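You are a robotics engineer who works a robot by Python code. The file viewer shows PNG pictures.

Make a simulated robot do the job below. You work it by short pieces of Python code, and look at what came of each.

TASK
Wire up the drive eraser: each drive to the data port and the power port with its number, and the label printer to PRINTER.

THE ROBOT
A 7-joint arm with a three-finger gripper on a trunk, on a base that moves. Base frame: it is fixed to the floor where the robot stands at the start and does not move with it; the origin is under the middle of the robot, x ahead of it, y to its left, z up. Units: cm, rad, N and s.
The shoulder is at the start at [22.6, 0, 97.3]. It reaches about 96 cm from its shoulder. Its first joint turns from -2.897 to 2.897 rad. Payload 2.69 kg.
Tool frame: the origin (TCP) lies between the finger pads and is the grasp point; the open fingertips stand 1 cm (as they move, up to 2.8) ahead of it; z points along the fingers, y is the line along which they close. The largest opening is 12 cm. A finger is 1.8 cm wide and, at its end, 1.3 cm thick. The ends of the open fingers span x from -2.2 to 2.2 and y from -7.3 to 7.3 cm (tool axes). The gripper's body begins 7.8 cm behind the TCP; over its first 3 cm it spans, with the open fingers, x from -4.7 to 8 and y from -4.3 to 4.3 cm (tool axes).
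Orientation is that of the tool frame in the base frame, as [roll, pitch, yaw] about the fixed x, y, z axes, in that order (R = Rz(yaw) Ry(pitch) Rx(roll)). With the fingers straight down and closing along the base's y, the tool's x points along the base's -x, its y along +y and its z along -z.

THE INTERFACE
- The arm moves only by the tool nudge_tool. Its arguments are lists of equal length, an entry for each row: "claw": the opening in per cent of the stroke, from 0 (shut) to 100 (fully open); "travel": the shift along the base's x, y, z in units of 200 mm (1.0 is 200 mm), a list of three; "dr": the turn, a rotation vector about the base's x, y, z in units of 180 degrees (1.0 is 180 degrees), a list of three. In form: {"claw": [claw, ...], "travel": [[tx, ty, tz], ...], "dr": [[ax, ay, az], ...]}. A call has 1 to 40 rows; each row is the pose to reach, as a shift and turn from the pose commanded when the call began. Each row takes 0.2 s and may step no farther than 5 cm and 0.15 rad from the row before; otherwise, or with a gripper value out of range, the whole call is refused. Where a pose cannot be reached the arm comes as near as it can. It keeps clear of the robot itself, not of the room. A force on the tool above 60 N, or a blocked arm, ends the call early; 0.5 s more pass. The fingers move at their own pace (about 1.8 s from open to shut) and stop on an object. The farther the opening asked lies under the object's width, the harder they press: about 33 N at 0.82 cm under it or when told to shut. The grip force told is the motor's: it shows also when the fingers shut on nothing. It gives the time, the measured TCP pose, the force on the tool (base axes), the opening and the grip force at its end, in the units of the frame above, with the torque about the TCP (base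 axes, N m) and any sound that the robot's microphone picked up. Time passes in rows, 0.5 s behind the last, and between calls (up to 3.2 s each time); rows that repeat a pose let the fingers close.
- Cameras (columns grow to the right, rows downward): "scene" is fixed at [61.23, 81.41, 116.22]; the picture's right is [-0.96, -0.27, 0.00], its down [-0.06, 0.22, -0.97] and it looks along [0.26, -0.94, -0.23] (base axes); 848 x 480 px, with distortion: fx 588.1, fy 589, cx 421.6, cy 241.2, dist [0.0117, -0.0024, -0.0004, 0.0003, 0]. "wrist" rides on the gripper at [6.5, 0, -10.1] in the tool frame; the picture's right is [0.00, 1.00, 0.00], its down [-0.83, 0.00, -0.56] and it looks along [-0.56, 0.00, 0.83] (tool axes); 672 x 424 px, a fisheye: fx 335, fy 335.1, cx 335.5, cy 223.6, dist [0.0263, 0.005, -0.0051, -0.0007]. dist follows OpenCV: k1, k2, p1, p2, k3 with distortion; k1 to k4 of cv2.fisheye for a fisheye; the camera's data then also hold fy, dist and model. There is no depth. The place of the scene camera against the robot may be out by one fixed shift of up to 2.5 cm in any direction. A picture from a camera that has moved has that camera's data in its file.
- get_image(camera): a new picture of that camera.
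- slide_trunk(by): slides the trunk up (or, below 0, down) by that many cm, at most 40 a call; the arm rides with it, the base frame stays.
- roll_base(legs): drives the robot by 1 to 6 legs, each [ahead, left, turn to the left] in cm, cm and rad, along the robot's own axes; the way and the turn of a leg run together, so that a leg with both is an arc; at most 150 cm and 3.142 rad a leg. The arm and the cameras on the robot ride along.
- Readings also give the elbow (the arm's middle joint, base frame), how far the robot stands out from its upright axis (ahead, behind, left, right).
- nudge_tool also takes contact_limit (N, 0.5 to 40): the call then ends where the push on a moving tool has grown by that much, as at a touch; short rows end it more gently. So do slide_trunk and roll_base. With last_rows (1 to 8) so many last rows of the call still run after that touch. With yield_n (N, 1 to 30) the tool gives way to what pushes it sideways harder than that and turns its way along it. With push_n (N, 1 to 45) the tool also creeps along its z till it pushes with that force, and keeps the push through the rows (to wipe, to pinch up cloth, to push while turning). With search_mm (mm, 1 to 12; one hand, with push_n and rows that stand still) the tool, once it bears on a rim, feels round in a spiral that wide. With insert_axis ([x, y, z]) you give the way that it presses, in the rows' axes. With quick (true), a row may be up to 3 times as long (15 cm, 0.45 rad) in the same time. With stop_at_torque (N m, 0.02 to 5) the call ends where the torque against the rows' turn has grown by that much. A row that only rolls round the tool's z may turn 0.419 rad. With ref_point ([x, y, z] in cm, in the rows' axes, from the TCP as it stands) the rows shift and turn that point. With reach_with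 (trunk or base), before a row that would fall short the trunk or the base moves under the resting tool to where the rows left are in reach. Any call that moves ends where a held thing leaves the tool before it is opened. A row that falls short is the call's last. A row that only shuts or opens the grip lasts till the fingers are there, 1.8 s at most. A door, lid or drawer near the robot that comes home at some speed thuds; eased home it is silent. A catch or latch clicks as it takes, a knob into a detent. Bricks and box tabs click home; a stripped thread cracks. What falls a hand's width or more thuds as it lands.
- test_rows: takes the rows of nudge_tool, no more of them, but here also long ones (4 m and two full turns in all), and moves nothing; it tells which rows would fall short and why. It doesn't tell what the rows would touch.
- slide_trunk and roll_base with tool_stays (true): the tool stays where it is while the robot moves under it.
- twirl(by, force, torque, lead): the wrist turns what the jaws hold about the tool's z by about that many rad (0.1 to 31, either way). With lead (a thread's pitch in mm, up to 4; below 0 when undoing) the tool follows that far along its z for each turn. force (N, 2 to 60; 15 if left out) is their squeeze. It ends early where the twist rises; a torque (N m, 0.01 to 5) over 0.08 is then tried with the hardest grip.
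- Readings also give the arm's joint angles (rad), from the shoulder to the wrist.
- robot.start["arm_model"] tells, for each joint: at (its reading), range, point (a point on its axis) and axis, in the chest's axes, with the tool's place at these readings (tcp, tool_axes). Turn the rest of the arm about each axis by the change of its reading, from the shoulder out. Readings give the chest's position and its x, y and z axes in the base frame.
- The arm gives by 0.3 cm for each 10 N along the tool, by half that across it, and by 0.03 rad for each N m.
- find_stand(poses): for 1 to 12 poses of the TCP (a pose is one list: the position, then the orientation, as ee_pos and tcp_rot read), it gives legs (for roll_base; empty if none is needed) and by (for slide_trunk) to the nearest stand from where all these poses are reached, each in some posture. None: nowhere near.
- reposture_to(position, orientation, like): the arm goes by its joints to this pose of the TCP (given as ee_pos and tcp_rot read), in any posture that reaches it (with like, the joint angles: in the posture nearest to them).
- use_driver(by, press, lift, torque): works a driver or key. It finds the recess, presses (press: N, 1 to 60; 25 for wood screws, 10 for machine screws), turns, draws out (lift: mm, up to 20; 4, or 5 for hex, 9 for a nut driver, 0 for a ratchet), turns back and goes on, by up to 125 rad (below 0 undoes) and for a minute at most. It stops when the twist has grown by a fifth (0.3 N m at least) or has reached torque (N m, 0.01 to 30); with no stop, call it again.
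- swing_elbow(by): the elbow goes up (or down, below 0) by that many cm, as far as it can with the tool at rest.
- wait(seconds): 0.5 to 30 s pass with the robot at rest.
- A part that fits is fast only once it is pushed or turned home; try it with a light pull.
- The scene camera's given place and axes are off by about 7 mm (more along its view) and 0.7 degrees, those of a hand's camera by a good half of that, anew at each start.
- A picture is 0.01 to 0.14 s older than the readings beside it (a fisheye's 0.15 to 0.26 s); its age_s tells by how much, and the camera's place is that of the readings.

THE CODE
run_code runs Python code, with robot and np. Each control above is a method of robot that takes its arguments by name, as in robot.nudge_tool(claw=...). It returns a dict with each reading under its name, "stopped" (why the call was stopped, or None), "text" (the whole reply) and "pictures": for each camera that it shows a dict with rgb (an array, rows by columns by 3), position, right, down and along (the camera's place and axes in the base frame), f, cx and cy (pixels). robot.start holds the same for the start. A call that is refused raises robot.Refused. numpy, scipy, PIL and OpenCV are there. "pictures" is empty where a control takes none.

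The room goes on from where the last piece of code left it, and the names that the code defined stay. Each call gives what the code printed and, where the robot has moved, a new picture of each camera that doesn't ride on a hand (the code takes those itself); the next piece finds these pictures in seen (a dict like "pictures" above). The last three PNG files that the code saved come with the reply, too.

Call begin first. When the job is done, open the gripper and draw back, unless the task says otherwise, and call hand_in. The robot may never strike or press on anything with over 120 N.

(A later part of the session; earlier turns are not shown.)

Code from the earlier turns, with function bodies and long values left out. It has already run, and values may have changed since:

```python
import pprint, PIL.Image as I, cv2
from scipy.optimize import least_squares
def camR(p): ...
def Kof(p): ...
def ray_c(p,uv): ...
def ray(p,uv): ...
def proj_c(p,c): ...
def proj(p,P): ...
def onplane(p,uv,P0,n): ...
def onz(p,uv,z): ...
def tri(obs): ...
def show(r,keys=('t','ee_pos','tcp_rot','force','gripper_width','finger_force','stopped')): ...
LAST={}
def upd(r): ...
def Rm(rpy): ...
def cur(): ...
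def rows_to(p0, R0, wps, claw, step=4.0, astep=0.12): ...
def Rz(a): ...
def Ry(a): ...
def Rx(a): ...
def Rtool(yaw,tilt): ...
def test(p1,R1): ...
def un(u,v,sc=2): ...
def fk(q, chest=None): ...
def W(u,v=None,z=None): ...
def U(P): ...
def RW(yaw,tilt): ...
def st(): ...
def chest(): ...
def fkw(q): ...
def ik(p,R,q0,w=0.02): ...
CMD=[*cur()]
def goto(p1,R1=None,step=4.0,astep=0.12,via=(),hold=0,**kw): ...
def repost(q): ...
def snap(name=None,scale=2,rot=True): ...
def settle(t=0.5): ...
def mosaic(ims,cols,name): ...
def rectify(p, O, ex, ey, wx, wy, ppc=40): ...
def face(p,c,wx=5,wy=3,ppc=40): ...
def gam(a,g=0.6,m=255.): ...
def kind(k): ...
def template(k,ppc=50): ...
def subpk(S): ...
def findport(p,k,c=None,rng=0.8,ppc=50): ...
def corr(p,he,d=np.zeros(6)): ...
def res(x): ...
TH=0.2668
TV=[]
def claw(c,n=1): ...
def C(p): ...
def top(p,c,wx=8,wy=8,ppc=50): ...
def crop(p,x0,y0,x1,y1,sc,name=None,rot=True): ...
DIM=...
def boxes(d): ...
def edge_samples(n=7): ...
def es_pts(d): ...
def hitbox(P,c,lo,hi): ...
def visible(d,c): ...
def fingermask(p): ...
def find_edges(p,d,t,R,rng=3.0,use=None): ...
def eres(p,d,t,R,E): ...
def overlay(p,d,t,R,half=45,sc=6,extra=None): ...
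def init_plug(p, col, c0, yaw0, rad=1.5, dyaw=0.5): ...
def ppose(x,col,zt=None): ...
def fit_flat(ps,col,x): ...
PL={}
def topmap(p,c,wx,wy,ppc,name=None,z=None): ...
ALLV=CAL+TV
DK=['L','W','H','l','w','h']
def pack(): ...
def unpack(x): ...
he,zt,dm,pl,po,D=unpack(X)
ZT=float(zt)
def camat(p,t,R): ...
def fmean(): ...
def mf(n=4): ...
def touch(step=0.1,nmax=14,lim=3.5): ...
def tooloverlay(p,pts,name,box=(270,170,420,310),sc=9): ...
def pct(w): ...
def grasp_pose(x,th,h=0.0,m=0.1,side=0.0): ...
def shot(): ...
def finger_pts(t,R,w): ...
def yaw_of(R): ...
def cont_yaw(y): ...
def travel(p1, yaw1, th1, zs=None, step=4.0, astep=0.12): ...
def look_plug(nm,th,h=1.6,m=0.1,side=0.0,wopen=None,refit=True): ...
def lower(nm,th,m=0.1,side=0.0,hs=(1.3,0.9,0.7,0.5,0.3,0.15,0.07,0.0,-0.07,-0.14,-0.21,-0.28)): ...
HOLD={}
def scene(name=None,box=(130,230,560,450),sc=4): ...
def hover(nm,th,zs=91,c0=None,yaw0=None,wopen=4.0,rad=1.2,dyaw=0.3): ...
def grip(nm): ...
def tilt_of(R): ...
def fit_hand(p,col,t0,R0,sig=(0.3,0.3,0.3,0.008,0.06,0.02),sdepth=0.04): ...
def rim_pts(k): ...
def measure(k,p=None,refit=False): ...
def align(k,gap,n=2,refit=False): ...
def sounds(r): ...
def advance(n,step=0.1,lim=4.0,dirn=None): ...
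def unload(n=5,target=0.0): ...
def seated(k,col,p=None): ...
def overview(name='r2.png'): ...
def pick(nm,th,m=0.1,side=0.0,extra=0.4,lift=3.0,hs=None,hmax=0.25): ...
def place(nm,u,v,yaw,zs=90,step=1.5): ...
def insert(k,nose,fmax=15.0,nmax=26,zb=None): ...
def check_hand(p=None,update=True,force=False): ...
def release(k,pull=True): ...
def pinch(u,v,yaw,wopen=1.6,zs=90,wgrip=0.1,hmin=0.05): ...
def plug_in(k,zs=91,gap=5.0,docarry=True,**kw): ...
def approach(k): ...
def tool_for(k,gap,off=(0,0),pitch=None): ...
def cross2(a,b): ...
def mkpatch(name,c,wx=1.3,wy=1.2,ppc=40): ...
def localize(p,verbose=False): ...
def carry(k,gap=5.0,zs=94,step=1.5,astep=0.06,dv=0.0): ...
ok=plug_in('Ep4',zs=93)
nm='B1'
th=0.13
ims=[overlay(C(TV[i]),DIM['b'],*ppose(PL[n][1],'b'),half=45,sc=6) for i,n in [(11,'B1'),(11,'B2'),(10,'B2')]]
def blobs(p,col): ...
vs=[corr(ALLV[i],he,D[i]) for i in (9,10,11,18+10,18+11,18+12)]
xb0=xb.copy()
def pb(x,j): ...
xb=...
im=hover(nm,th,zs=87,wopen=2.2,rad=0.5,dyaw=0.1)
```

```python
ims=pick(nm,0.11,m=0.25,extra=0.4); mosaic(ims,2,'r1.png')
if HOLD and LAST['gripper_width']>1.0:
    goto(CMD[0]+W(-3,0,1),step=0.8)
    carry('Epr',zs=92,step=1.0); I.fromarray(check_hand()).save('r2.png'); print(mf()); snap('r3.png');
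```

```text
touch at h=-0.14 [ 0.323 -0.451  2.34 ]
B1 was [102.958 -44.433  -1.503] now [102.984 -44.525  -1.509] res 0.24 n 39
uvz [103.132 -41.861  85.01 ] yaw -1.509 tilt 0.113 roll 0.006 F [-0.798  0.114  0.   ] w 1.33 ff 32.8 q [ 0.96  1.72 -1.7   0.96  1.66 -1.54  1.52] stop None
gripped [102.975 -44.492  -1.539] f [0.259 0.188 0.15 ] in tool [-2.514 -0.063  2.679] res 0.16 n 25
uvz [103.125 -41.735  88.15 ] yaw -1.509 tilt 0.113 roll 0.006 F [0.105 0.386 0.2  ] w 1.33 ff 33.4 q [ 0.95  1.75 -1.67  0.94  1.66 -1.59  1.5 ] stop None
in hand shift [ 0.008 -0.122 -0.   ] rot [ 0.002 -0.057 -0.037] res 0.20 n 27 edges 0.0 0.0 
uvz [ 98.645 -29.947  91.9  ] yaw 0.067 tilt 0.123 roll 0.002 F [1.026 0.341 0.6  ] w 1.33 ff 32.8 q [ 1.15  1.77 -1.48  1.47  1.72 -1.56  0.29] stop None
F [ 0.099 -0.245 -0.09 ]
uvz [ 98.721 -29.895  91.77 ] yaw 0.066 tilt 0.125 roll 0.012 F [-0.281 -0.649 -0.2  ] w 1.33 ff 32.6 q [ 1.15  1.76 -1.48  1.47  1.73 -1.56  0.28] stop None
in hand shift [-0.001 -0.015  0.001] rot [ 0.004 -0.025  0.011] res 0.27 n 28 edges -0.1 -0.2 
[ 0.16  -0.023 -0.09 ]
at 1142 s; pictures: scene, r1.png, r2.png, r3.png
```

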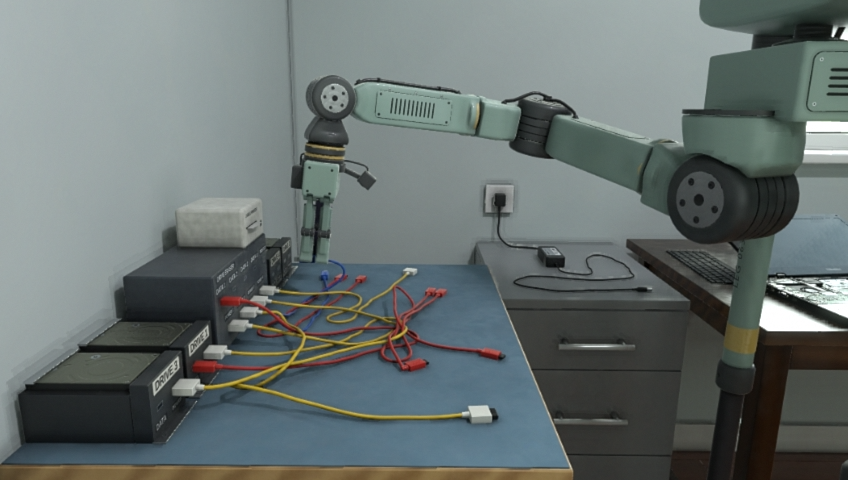

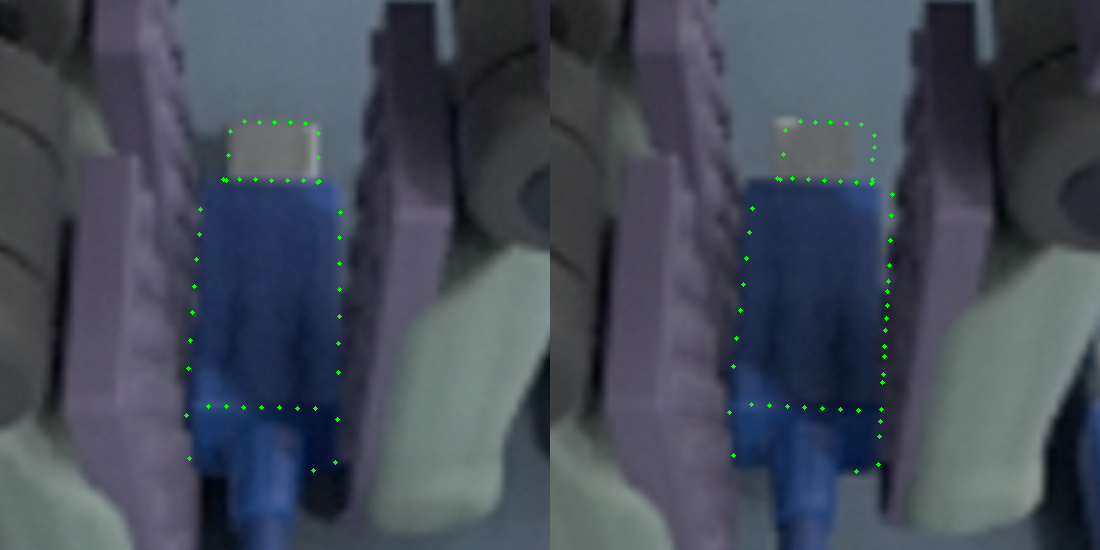

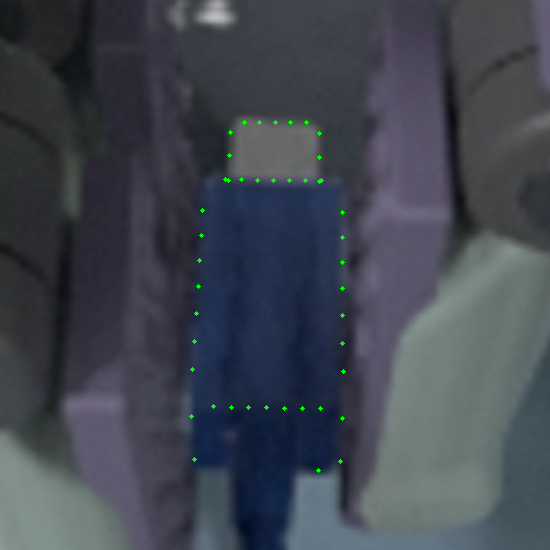

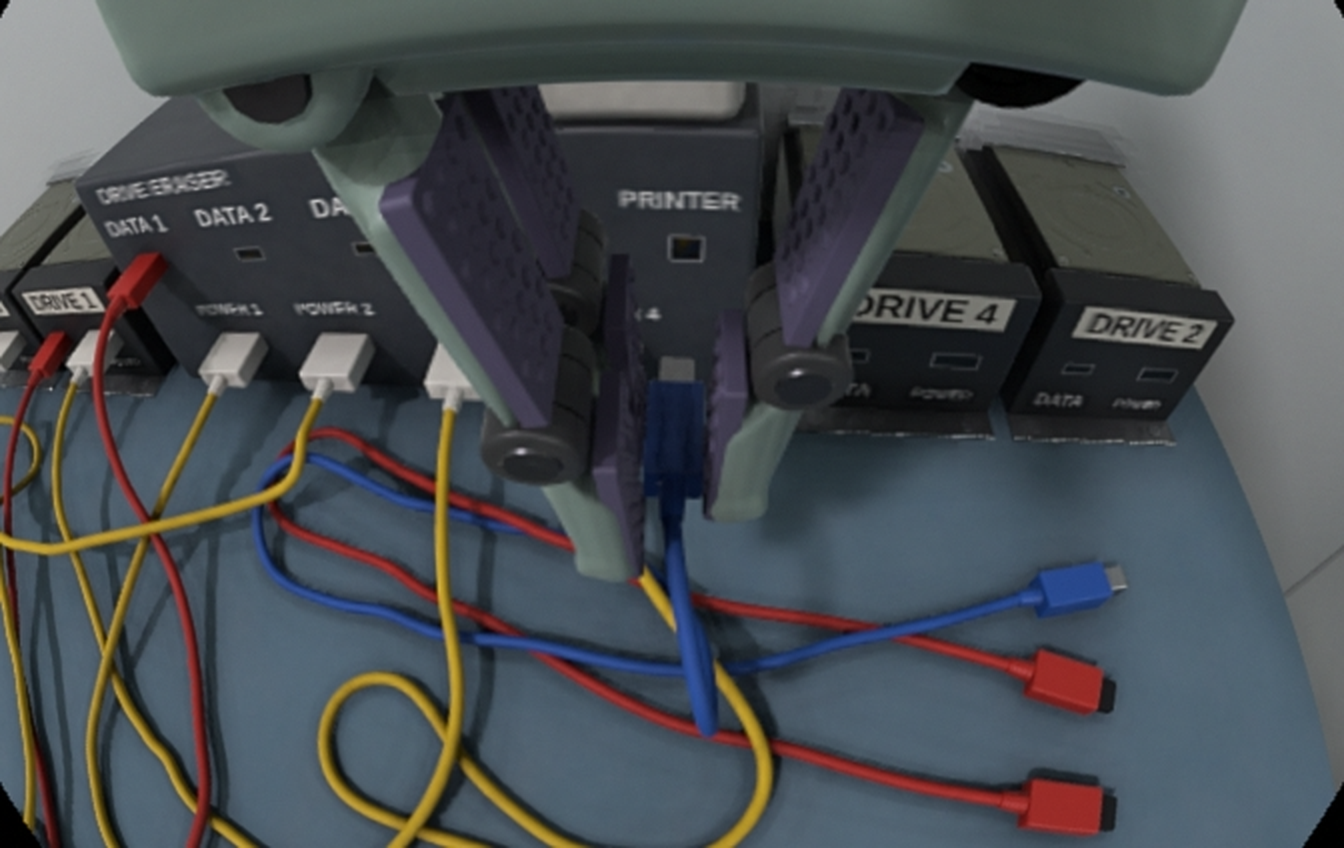

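```python
def straighten():
    # pads are parallel: take the plug's side axis as the tool's y, keep the grip centre
    R=HOLD['R']; xa=R[:,0].copy(); yawerr=xa[1]; c=HOLD['t']-1.6*xa
    xa[1]=0; xa/=np.linalg.norm(xa); ya=np.array([0,1.,0]); Rn=np.stack([xa,ya,np.cross(xa,ya)],1)
    Rn=Rn@Rz(0.4*yawerr); t=c+1.6*Rn[:,0]
    print('yaw in tool %.3f'%yawerr,'t',HOLD['t'],'->',t)
    HOLD.update(t=t,R=Rn,t0=t.copy(),R0=Rn.copy())
straighten()
plug_in('Epr',docarry=False,fmax=18)
```

```text
yaw in tool -0.019 t [-2.514 -0.078  2.679] -> [-2.514 -0.059  2.679]
in hand shift [ 0.001 -0.015  0.   ] rot [ 0.003 -0.032 -0.008] res 0.23 n 30 edges -0.1 0.2 
in hand shift [-0.014 -0.006 -0.017] rot [ 0.004  0.005 -0.02 ] res 0.26 n 21 edges -0.7 0.2 
  loc Ed2 Ed3 Epr D4d D4p D2d D2p tEd3 tEpr tEp3 tD4d tD4p d [-0.035 -0.02   0.033] res 1.6
  nose-port [-1.484 -0.138 -0.146] ang [ 0.009 -0.003  0.002] tool-cmd [ 0.108 -0.169 -0.158]
  loc Ed2 Ed3 Epr D4p D2d D2p Pr tEd3 tEpr tEp3 tD4d tD4p d [-0.016  0.015 -0.213] res 2.3
  nose-port [-1.027 -0.025  0.096] ang [-0.003 -0.003 -0.004] tool-cmd [ 0.075 -0.171 -0.072]
  loc Ed2 Ed3 D4d D4p D2d Pr tEd3 tEpr tEp3 tD4d tD4p d [-0.095 -0.023 -0.004] res 1.4
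  nose-port [-0.338 -0.053 -0.055] ang [-0.004 -0.002 -0.004] tool-cmd [ 0.084 -0.2   -0.133]
  loc Ed2 Ed3 D4d D4p D2d D2p Pr tEd3 tEpr tEp3 tD4d tD4p d [-0.032  0.036  0.025] res 1.3
  nose-port [-0.167  0.053 -0.03 ] ang [ 0.004 -0.002  0.005] tool-cmd [ 0.112 -0.175 -0.17 ]
-0.17:(0.1 0.1 0.1) -0.04:(0.1 0.1 -0.2) -0.10:(-0.1 -0.3 -0.2) 0.20:(-0.1 0.0 -0.5) 0.19:(-1.7 0.0 -2.2) 0.22:(-2.1 -0.1 -0.5) 0.22:(-2.1 0.2 -0.6) 0.20:(-3.1 0.0 -1.9) 0.35:(-4.5 0.2 -2.3) 0.37:(-5.7 0.1 0.8) 0.52:(-6.9 0.2 -1.0) 0.56:(-8.0 0.3 0.6) 0.57:(-8.8 -1.2 0.9) 0.59:(-10.8 -1.4 1.4) 0.64:(-11.8 -1.2 -0.9) 0.56:(-12.3 0.1 -1.1) 0.86:(-9.1 -0.2 0.2)['heard: snap'] 0.89:(-9.1 0.1 0.6) 1.04:(-9.4 0.3 0.4) 1.05:(-12.8 0.6 0.5)
SNAP
  loc Ed2 Ed3 D4d D4p D2d Pr tEd2 tEd3 tEpr tEp3 tD4d tD4p d [-0.097  0.015 -0.057] res 2.0
  nose-port [ 1.017 -0.008 -0.081] ang [0.007 0.016 0.006] tool-cmd [-0.261 -0.148  0.042]
unloaded [-0.07  -0.333  0.06 ]
pull [2.465 0.031 1.58 ] moved -0.01 []
re-pressed [-8.782  2.234  2.3  ] unloaded [-0.322  0.793  0.07 ]
uvz [102.768 -29.654  94.8  ] yaw 0.021 tilt 0.115 roll 0.005 F [ 0.754  0.105 -0.5  ] w 1.76 ff 0.0 q [ 1.01  1.8  -1.48  1.25  1.74 -1.61  0.26] stop None
  loc Ed2 Ed3 D4p Pr tEd3 tEpr tD4d d [-0.063  0.107  0.012] res 0.8
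Epr body front vs face (u,v) [ 0.024 -0.046] n 22
at 1198 s; pictures: scene, r1.png
```

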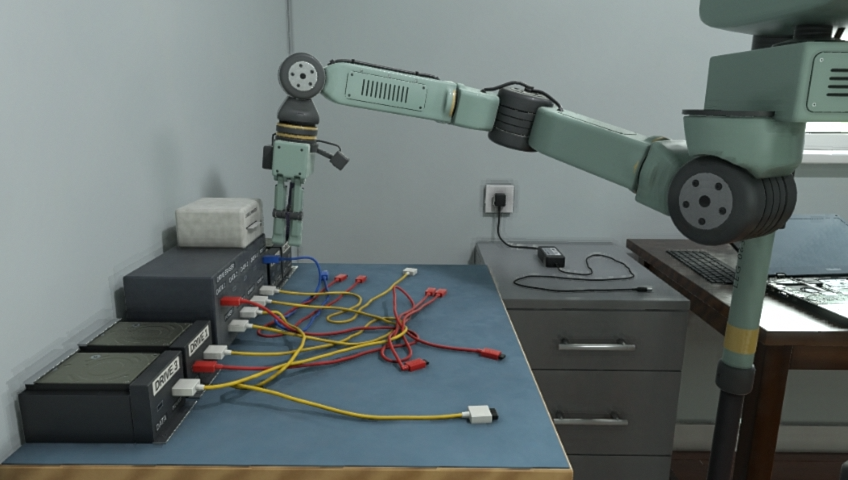

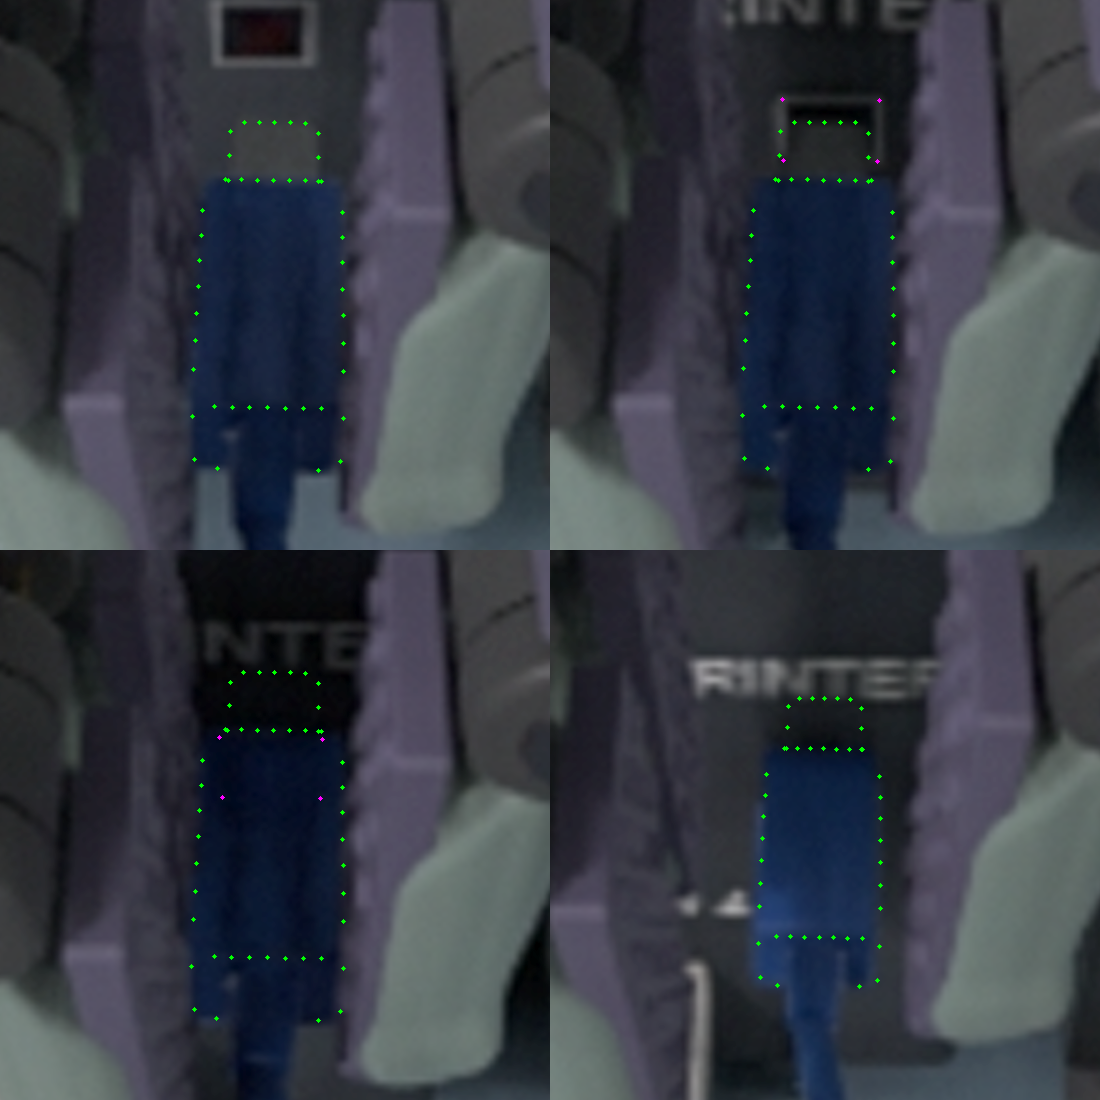

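```python
goto(CMD[0]+W(-4,0,1))
nm='Rd2'; th=0.11
im=hover(nm,th,zs=94,c0=(92.5,-41.4),yaw0=-1.8,wopen=3.0,rad=0.8,dyaw=0.2); I.fromarray(im).save('r1.png')
ims=pick(nm,th,m=0.22,extra=0.35); mosaic(ims,2,'r2.png')
```

```text
Rd2 guess [ 92.228 -42.564  -1.8  ] init [ 92.044 -42.224  -1.8  ] 0.91 fit [ 92.02  -42.233  -1.813] res 0.30 n 38
Rd2 was [ 92.02  -42.233  -1.813] now [ 92.088 -42.245  -1.821] res 0.24 n 40
uvz [ 92.946 -39.948  86.78 ] yaw -1.813 tilt 0.118 roll 0.008 F [-0.008  0.728 -1.   ] w 2.99 ff 0.2 q [ 1.26  1.83 -1.68  1.47  1.73 -1.54  2.02] stop None
touch at h=-0.07 [ 0.209 -0.98   2.37 ]
Rd2 was [ 92.088 -42.245  -1.821] now [ 91.988 -42.436  -1.83 ] res 0.24 n 40
uvz [ 93.039 -40.026  84.99 ] yaw -1.829 tilt 0.116 roll 0.010 F [-0.728 -0.008 -0.1  ] w 1.41 ff 30.8 q [ 1.26  1.81 -1.7   1.48  1.72 -1.51  2.04] stop None
gripped [ 92.014 -42.393  -1.858] f [ 0.039 -0.011  0.04 ] in tool [-2.458 -0.041  2.784] res 0.16 n 36
uvz [ 92.915 -39.836  87.95 ] yaw -1.829 tilt 0.116 roll 0.010 F [-1.237  0.027  0.1  ] w 1.41 ff 31.0 q [ 1.26  1.84 -1.66  1.46  1.74 -1.55  2.03] stop None
in hand shift [-0.018 -0.016 -0.022] rot [-0.     0.054  0.005] res 0.29 n 35 edges 0.0 0.0
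at 1229 s; pictures: scene, r1.png, r2.png
```

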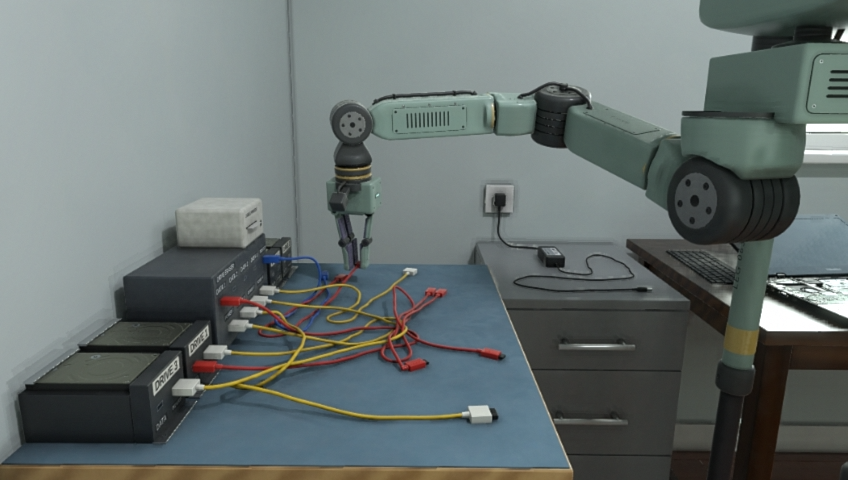

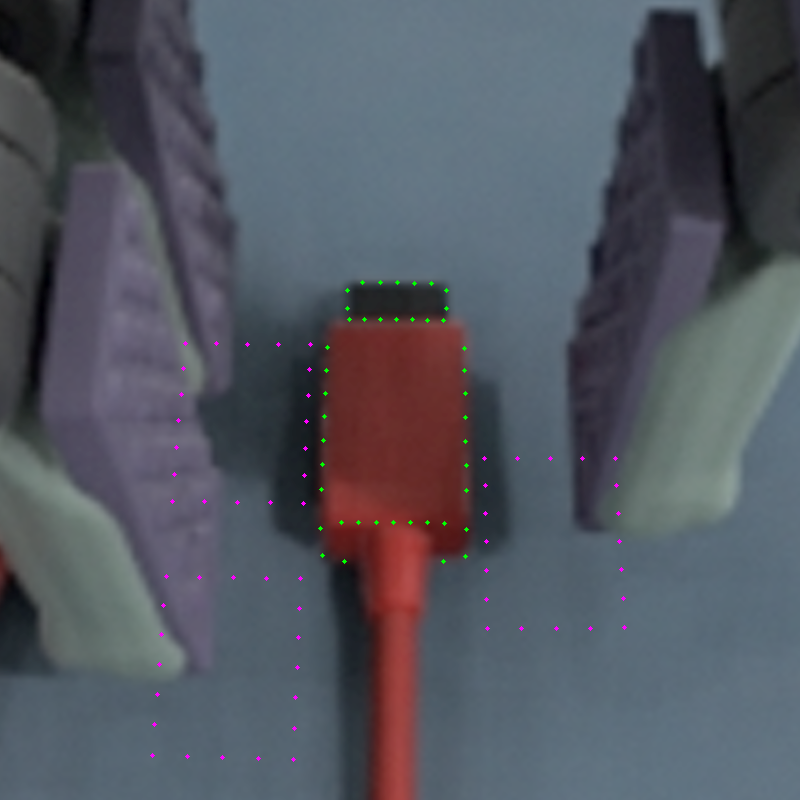

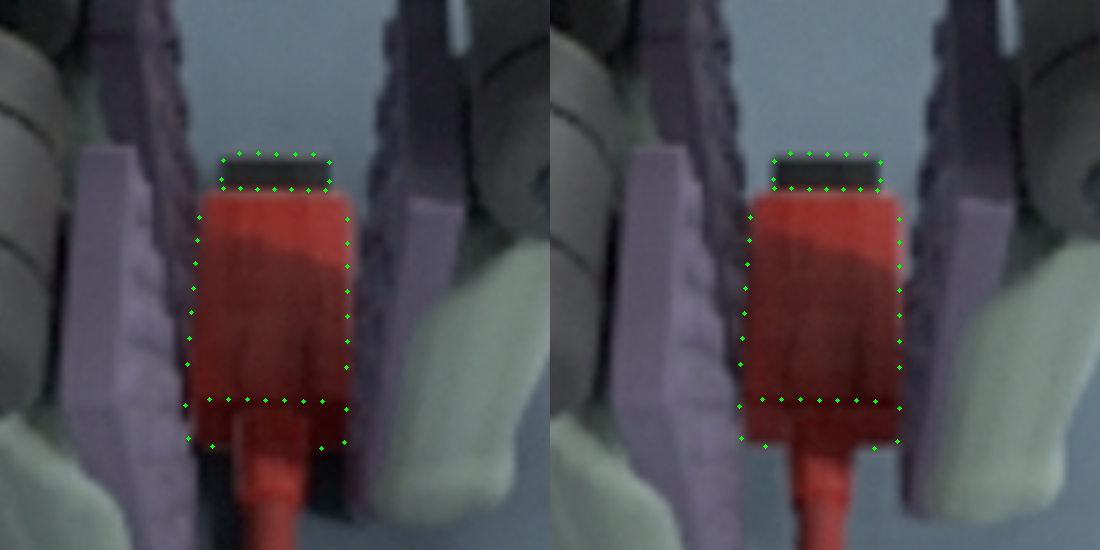

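```python
straighten(); HOLD['pitch']=-0.02
carry('Ed4',zs=94,step=0.9); I.fromarray(check_hand()).save('r1.png'); print(mf()); snap('r2.png');
```

```text
yaw in tool -0.022 t [-2.458 -0.057  2.784] -> [-2.458 -0.036  2.784]
uvz [ 98.989 -24.629  93.96 ] yaw 0.007 tilt 0.140 roll 0.003 F [ 0.061 -0.535  0.2  ] w 1.41 ff 31.0 q [ 1.1   1.8  -1.45  1.54  1.74 -1.57  0.47] stop None
F [ 0.116 -0.032 -0.27 ]
uvz [ 98.92  -24.652  91.84 ] yaw 0.006 tilt 0.140 roll 0.003 F [-0.001 -1.14   0.3  ] w 1.41 ff 30.4 q [ 1.1   1.77 -1.47  1.56  1.71 -1.54  0.48] stop None
in hand shift [-0.029 -0.036 -0.004] rot [-0.     0.067  0.001] res 0.25 n 27 edges 0.2 -0.1 
[-0.025 -0.128 -0.18 ]
at 1241 s; pictures: scene, r1.png, r2.png
```

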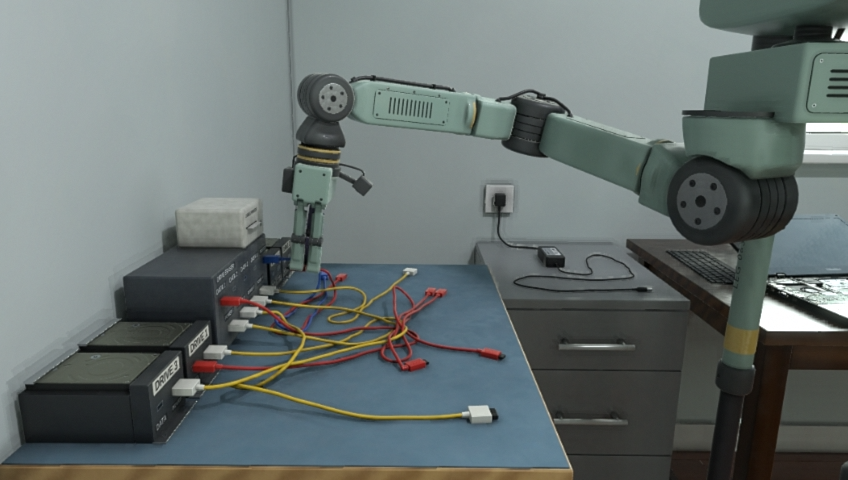

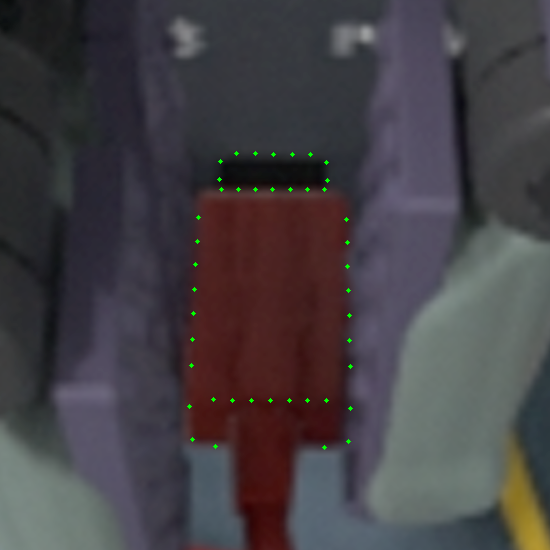

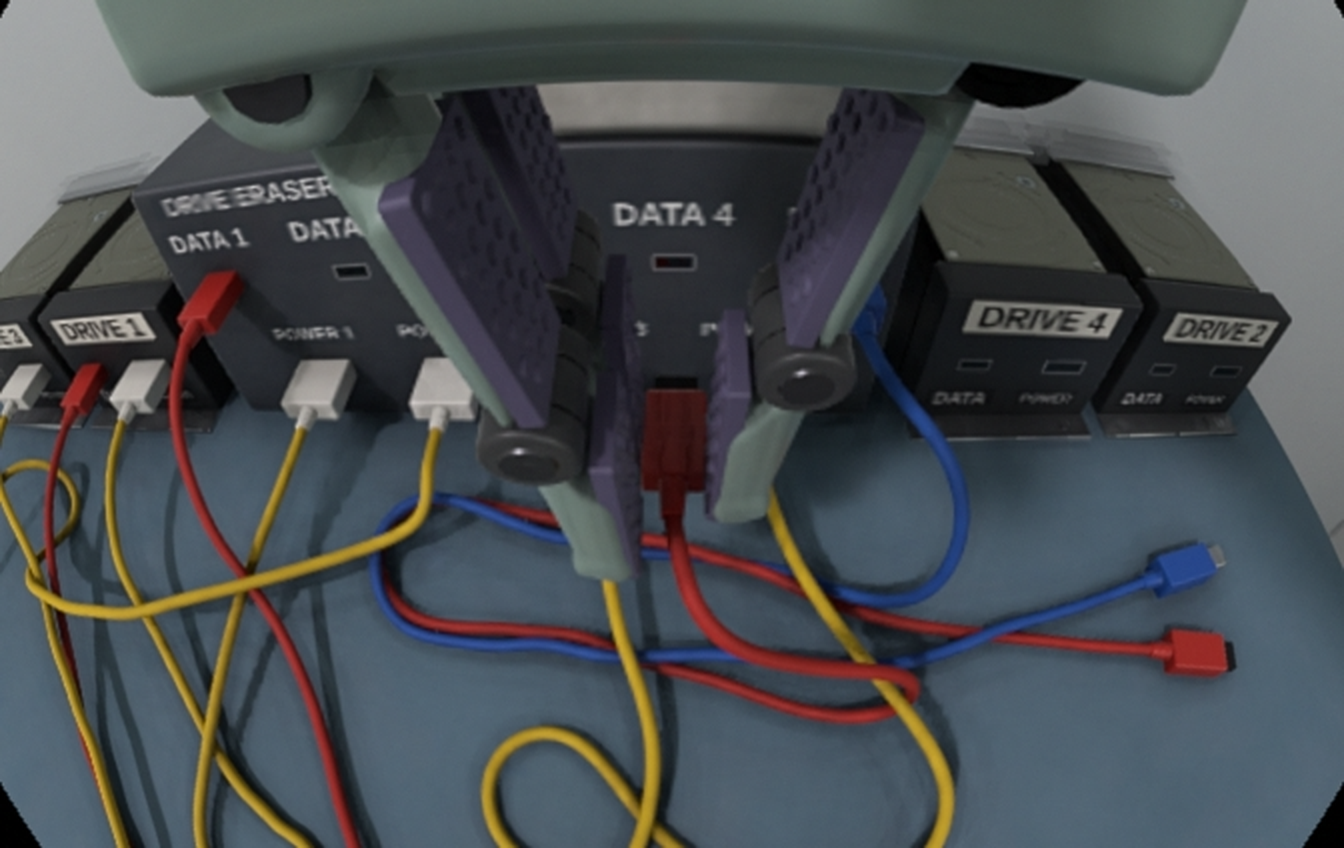

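```python
ok=plug_in('Ed4',docarry=False)
if ok:
    goto(CMD[0]+W(-4,0,1)); claw(pct(6)); travel(W(96,-43,90),-1.4,0.1,zs=95); p=shot(); topmap(p,(97,-42),20,16,50,'r2.png',z=ZT+0.8)
```

```text
in hand shift [-0.031 -0.029 -0.002] rot [ 0.001  0.061 -0.008] res 0.31 n 29 edges 0.1 -0.1 
in hand shift [-0.015 -0.032 -0.014] rot [-0.     0.071  0.001] res 0.23 n 29 edges 0.2 -0.2 
  loc Ed2 Ed4 D4d D4p D2d tEd2 tEd4 tEp2 tD4d d [-0.104 -0.087  0.018] res 1.0
  nose-port [-1.481 -0.096  0.027] ang [ 0.003 -0.024 -0.003] tool-cmd [ 0.109 -0.093  0.011]
  loc Ed2 D4d D4p D2d tEd2 tEd4 tEpr tEp2 tD4d d [-0.064  0.009 -0.058] res 0.7
  nose-port [-0.981  0.036  0.018] ang [ 0.003 -0.024  0.006] tool-cmd [ 0.117 -0.087  0.015]
  loc Ed2 D4d D4p D2d tEd2 tEd4 tEpr tEp2 tD4d d [ 0.049 -0.067  0.064] res 1.2
  nose-port [-0.36  -0.093 -0.012] ang [ 0.003 -0.018 -0.004] tool-cmd [ 0.113 -0.173  0.011]
  loc Ed2 D4d D4p D2d tEd1 tEd2 tEd4 tEpr tEp2 tD4d d [-0.068 -0.059 -0.005] res 1.1
  nose-port [-0.16   0.009 -0.108] ang [ 0.002 -0.016 -0.003] tool-cmd [ 0.162 -0.16  -0.084]
-0.16:(0.1 -0.3 -0.1) 0.04:(-0.5 -0.2 -0.0) -0.06:(-1.3 -0.2 0.0) -0.06:(-1.8 -0.6 -0.2) 0.18:(-2.7 -0.0 -0.1) 0.12:(-3.1 0.3 -2.2) 0.14:(-5.3 -0.1 -0.4) 0.14:(-5.4 0.0 -0.0) 0.25:(-8.0 -0.1 -0.4) 0.30:(-8.7 -0.1 -0.3) 0.41:(-10.4 -0.3 0.1) 0.41:(-10.5 -0.5 -0.0) 0.46:(-12.1 -0.4 -0.1) 0.65:(-8.9 -0.4 -0.4)['heard: snap'] 0.74:(-9.9 -0.4 0.1) 0.76:(-11.7 -0.3 -0.2) 0.76:(-12.0 -0.4 0.5) 0.77:(-14.7 -0.0 0.1)
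SNAP
  loc Ed2 D4d D4p tEd1 tEd2 tEd4 tEpr tEp2 tD4d d [ 0.029 -0.072 -0.052] res 1.4
  nose-port [ 0.8   -0.006 -0.087] ang [-0.005 -0.004 -0.001] tool-cmd [-0.287 -0.158 -0.008]
unloaded [ 2.962  1.43  -0.27 ]
pull [ 3.161  0.453 -0.17 ] moved -0.01 []
re-pressed [-8.62   2.294  0.14 ] unloaded [0.189 0.083 0.44 ]
uvz [102.912 -24.613  94.69 ] yaw 0.016 tilt 0.135 roll -0.005 F [ 0.527  0.789 -0.3  ] w 1.88 ff 0.0 q [ 0.98  1.81 -1.48  1.35  1.73 -1.59  0.39] stop None
  loc Ed2 D4p tEd2 tEd4 tP1 d [ 0.042 -0.047 -0.034] res 0.6
Ed4 body front vs face (u,v) [-0.015 -0.018] n 29
at 1304 s; pictures: scene, r1.png, r2.png
```

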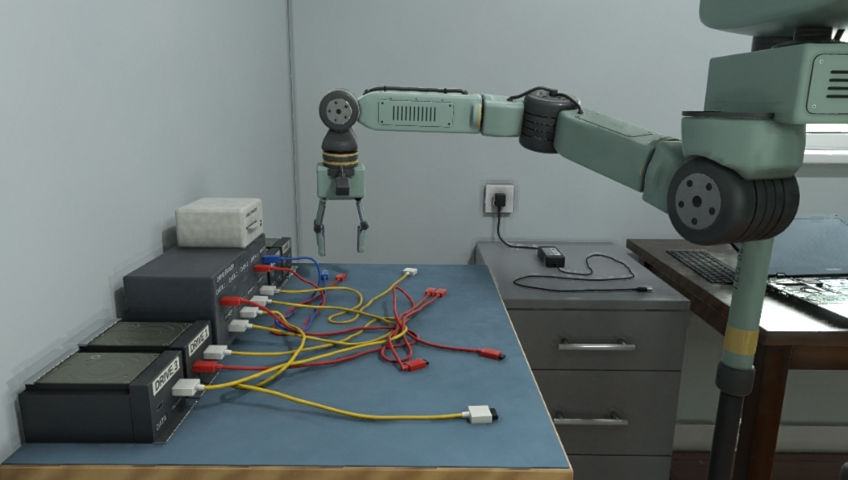

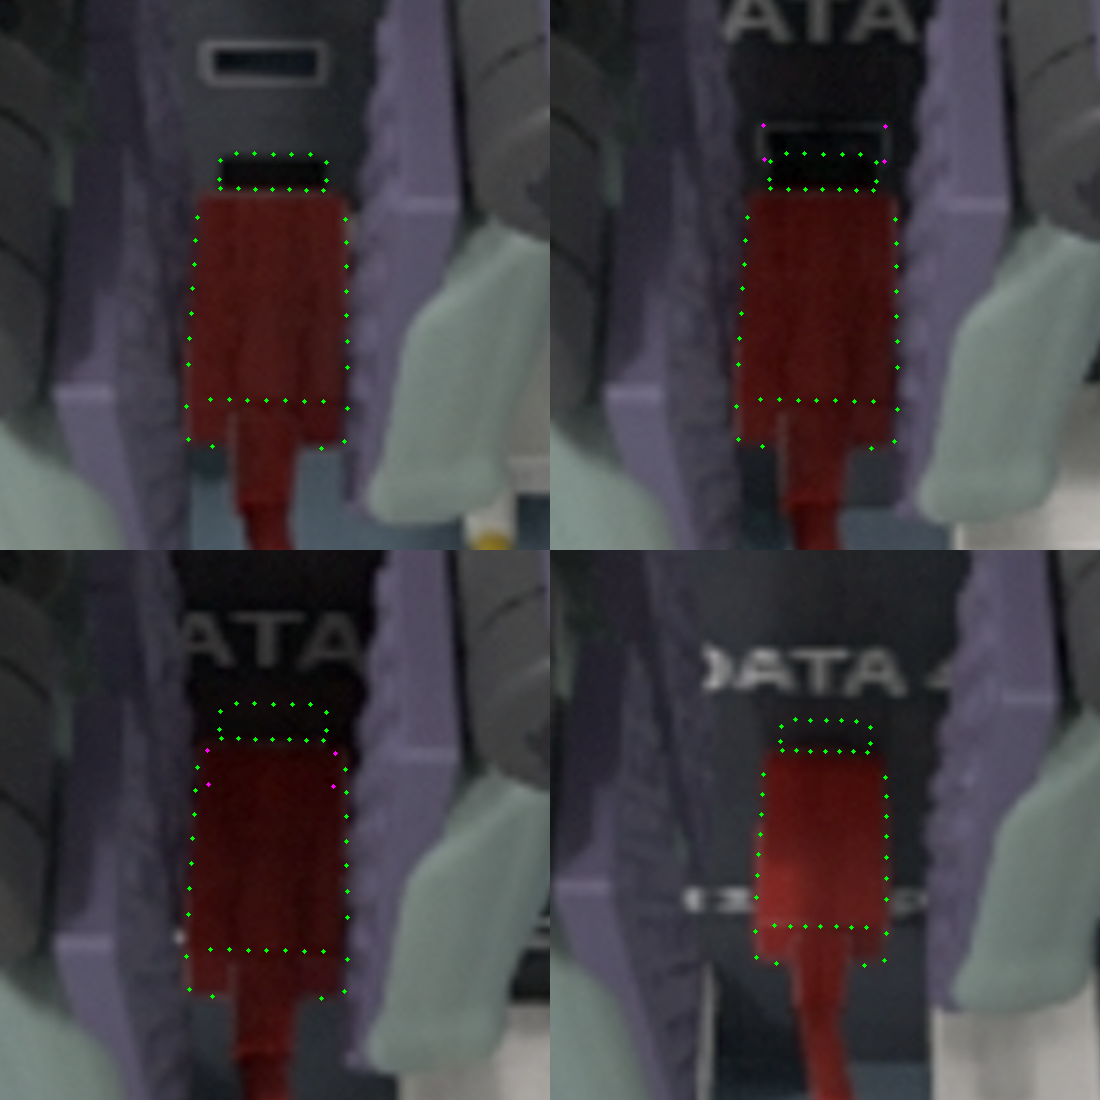

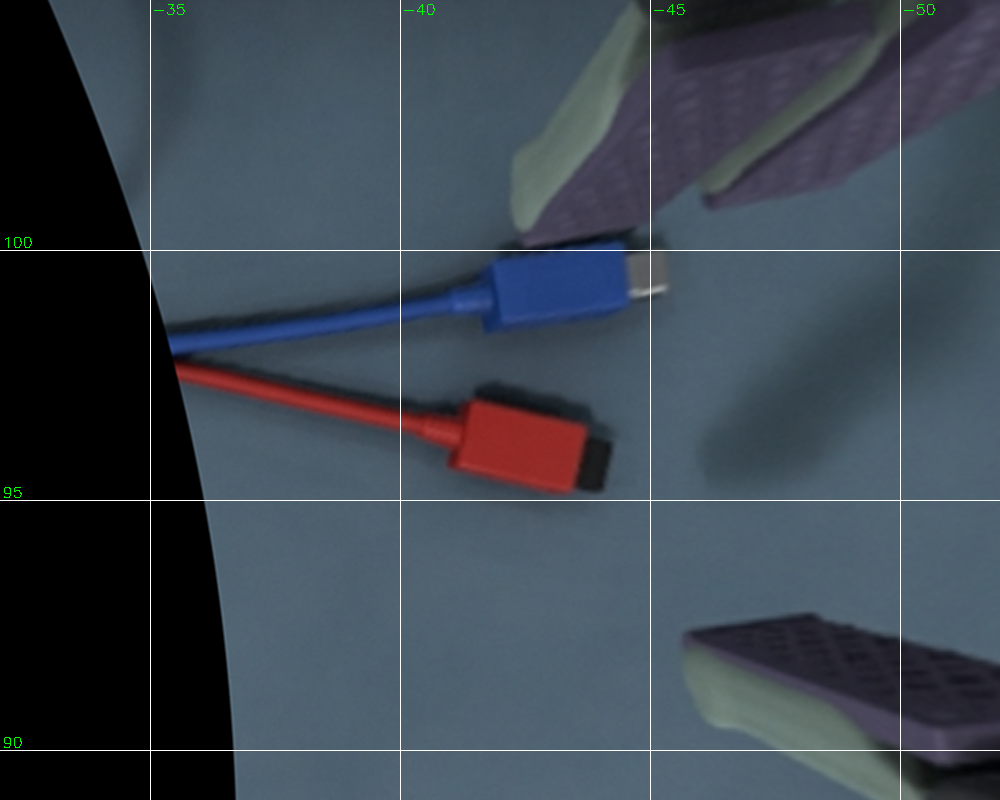

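```python
nm='B2'; th=0.11
im=hover(nm,th,zs=88,c0=(99.3,-43.2),yaw0=-1.48,wopen=2.6,rad=0.6,dyaw=0.15); I.fromarray(im).save('r1.png')
ims=pick(nm,th,m=0.25,extra=0.3); mosaic(ims,2,'r2.png')
```

```text
B2 guess [ 99.416 -44.473  -1.48 ] init [ 99.512 -44.381  -1.43 ] 0.91 fit [ 99.452 -44.282  -1.441] res 0.17 n 34
B2 was [ 99.452 -44.282  -1.441] now [ 99.406 -44.257  -1.444] res 0.15 n 40
uvz [ 99.5  -41.76  86.78] yaw -1.443 tilt 0.114 roll 0.007 F [-0.281 -0.649 -0.1  ] w 2.59 ff 0.0 q [ 1.09  1.77 -1.67  1.17  1.68 -1.54  1.52] stop None
touch at h=-0.14 [-0.952 -0.258  2.19 ]
B2 was [ 99.406 -44.257  -1.444] now [ 99.42  -44.294  -1.454] res 0.20 n 31
uvz [ 99.294 -41.528  84.88 ] yaw -1.452 tilt 0.113 roll 0.011 F [0.071 1.017 3.2  ] w 1.32 ff 30.2 q [ 1.1   1.74 -1.68  1.19  1.66 -1.52  1.55] stop None
gripped [ 99.45  -44.348  -1.477] f [ 0.279 -0.46   2.48 ] in tool [-2.615 -0.049  2.68 ] res 0.17 n 23
uvz [ 99.336 -41.83   87.83 ] yaw -1.452 tilt 0.111 roll 0.011 F [-0.666  0.597 -0.2  ] w 1.32 ff 29.5 q [ 1.1   1.79 -1.67  1.17  1.7  -1.55  1.53] stop None
in hand shift [ 0.015 -0.001  0.006] rot [-0.002 -0.028  0.002] res 0.08 n 23 edges 0.0 0.0
at 1332 s; pictures: scene, r1.png, r2.png
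```

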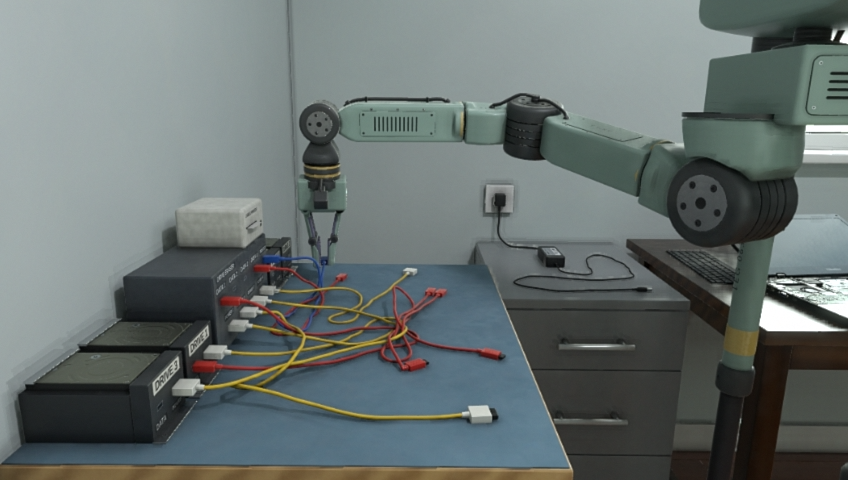

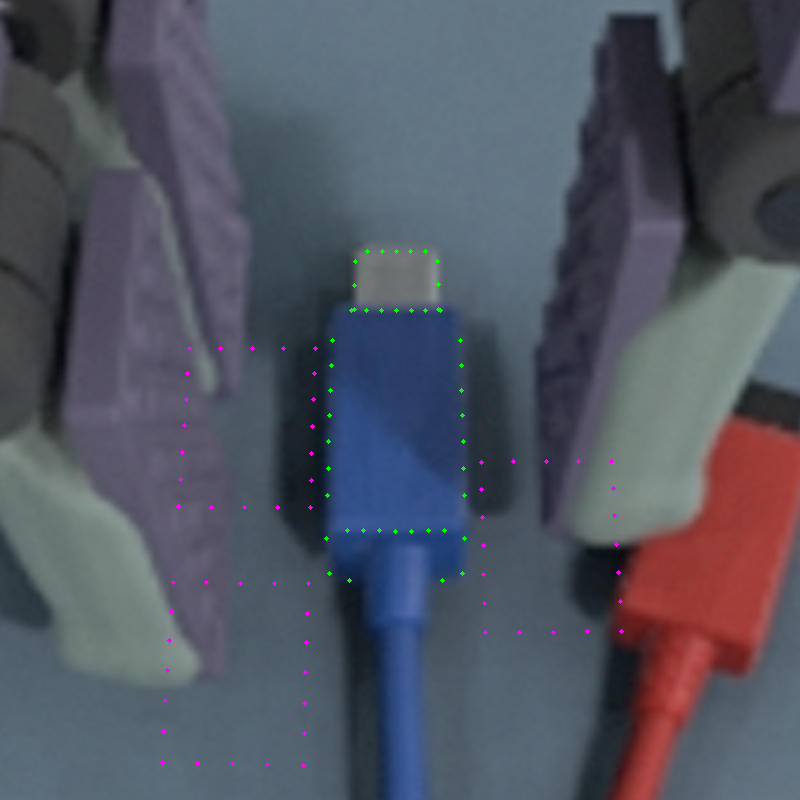

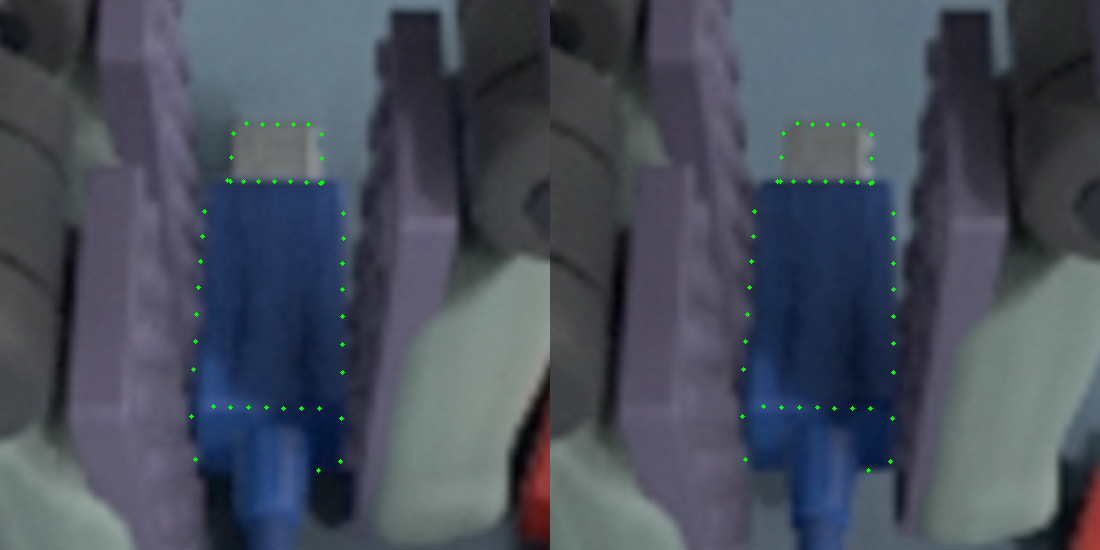

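```python
straighten()
for (u,v,z,y) in [(98,-39,92,-1.0),(97.5,-35,95.5,-0.5)]:
    goto(W(u,v,z),RW(y,0.11),step=0.7,astep=0.06); f=mf(); print(f)
goto(*tool_for('Pr',5),step=0.7,astep=0.06); print(mf()); st()
I.fromarray(check_hand()).save('r1.png'); snap('r2.png'); scene('r3.png',(170,170,450,350),6);
```

```text
yaw in tool -0.023 t [-2.615 -0.05   2.68 ] -> [-2.615 -0.027  2.68 ]
[ 0.219 -0.298 -0.16 ]
[-0.104  0.111 -0.18 ]
[ 0.145 -0.226 -0.28 ]
uvz [ 98.774 -29.474  97.83 ] yaw 0.010 tilt 0.121 roll 0.005 F [-0.439 -0.087  0.3  ] w 1.32 ff 28.6 q [ 1.12  1.85 -1.42  1.4   1.79 -1.65  0.33] stop None
in hand shift [ 0.103 -0.037  0.064] rot [-0.003 -0.278 -0.004] res 0.19 n 26 edges -0.0 -0.2
at 1342 s; pictures: scene, r1.png, r2.png, r3.png
```

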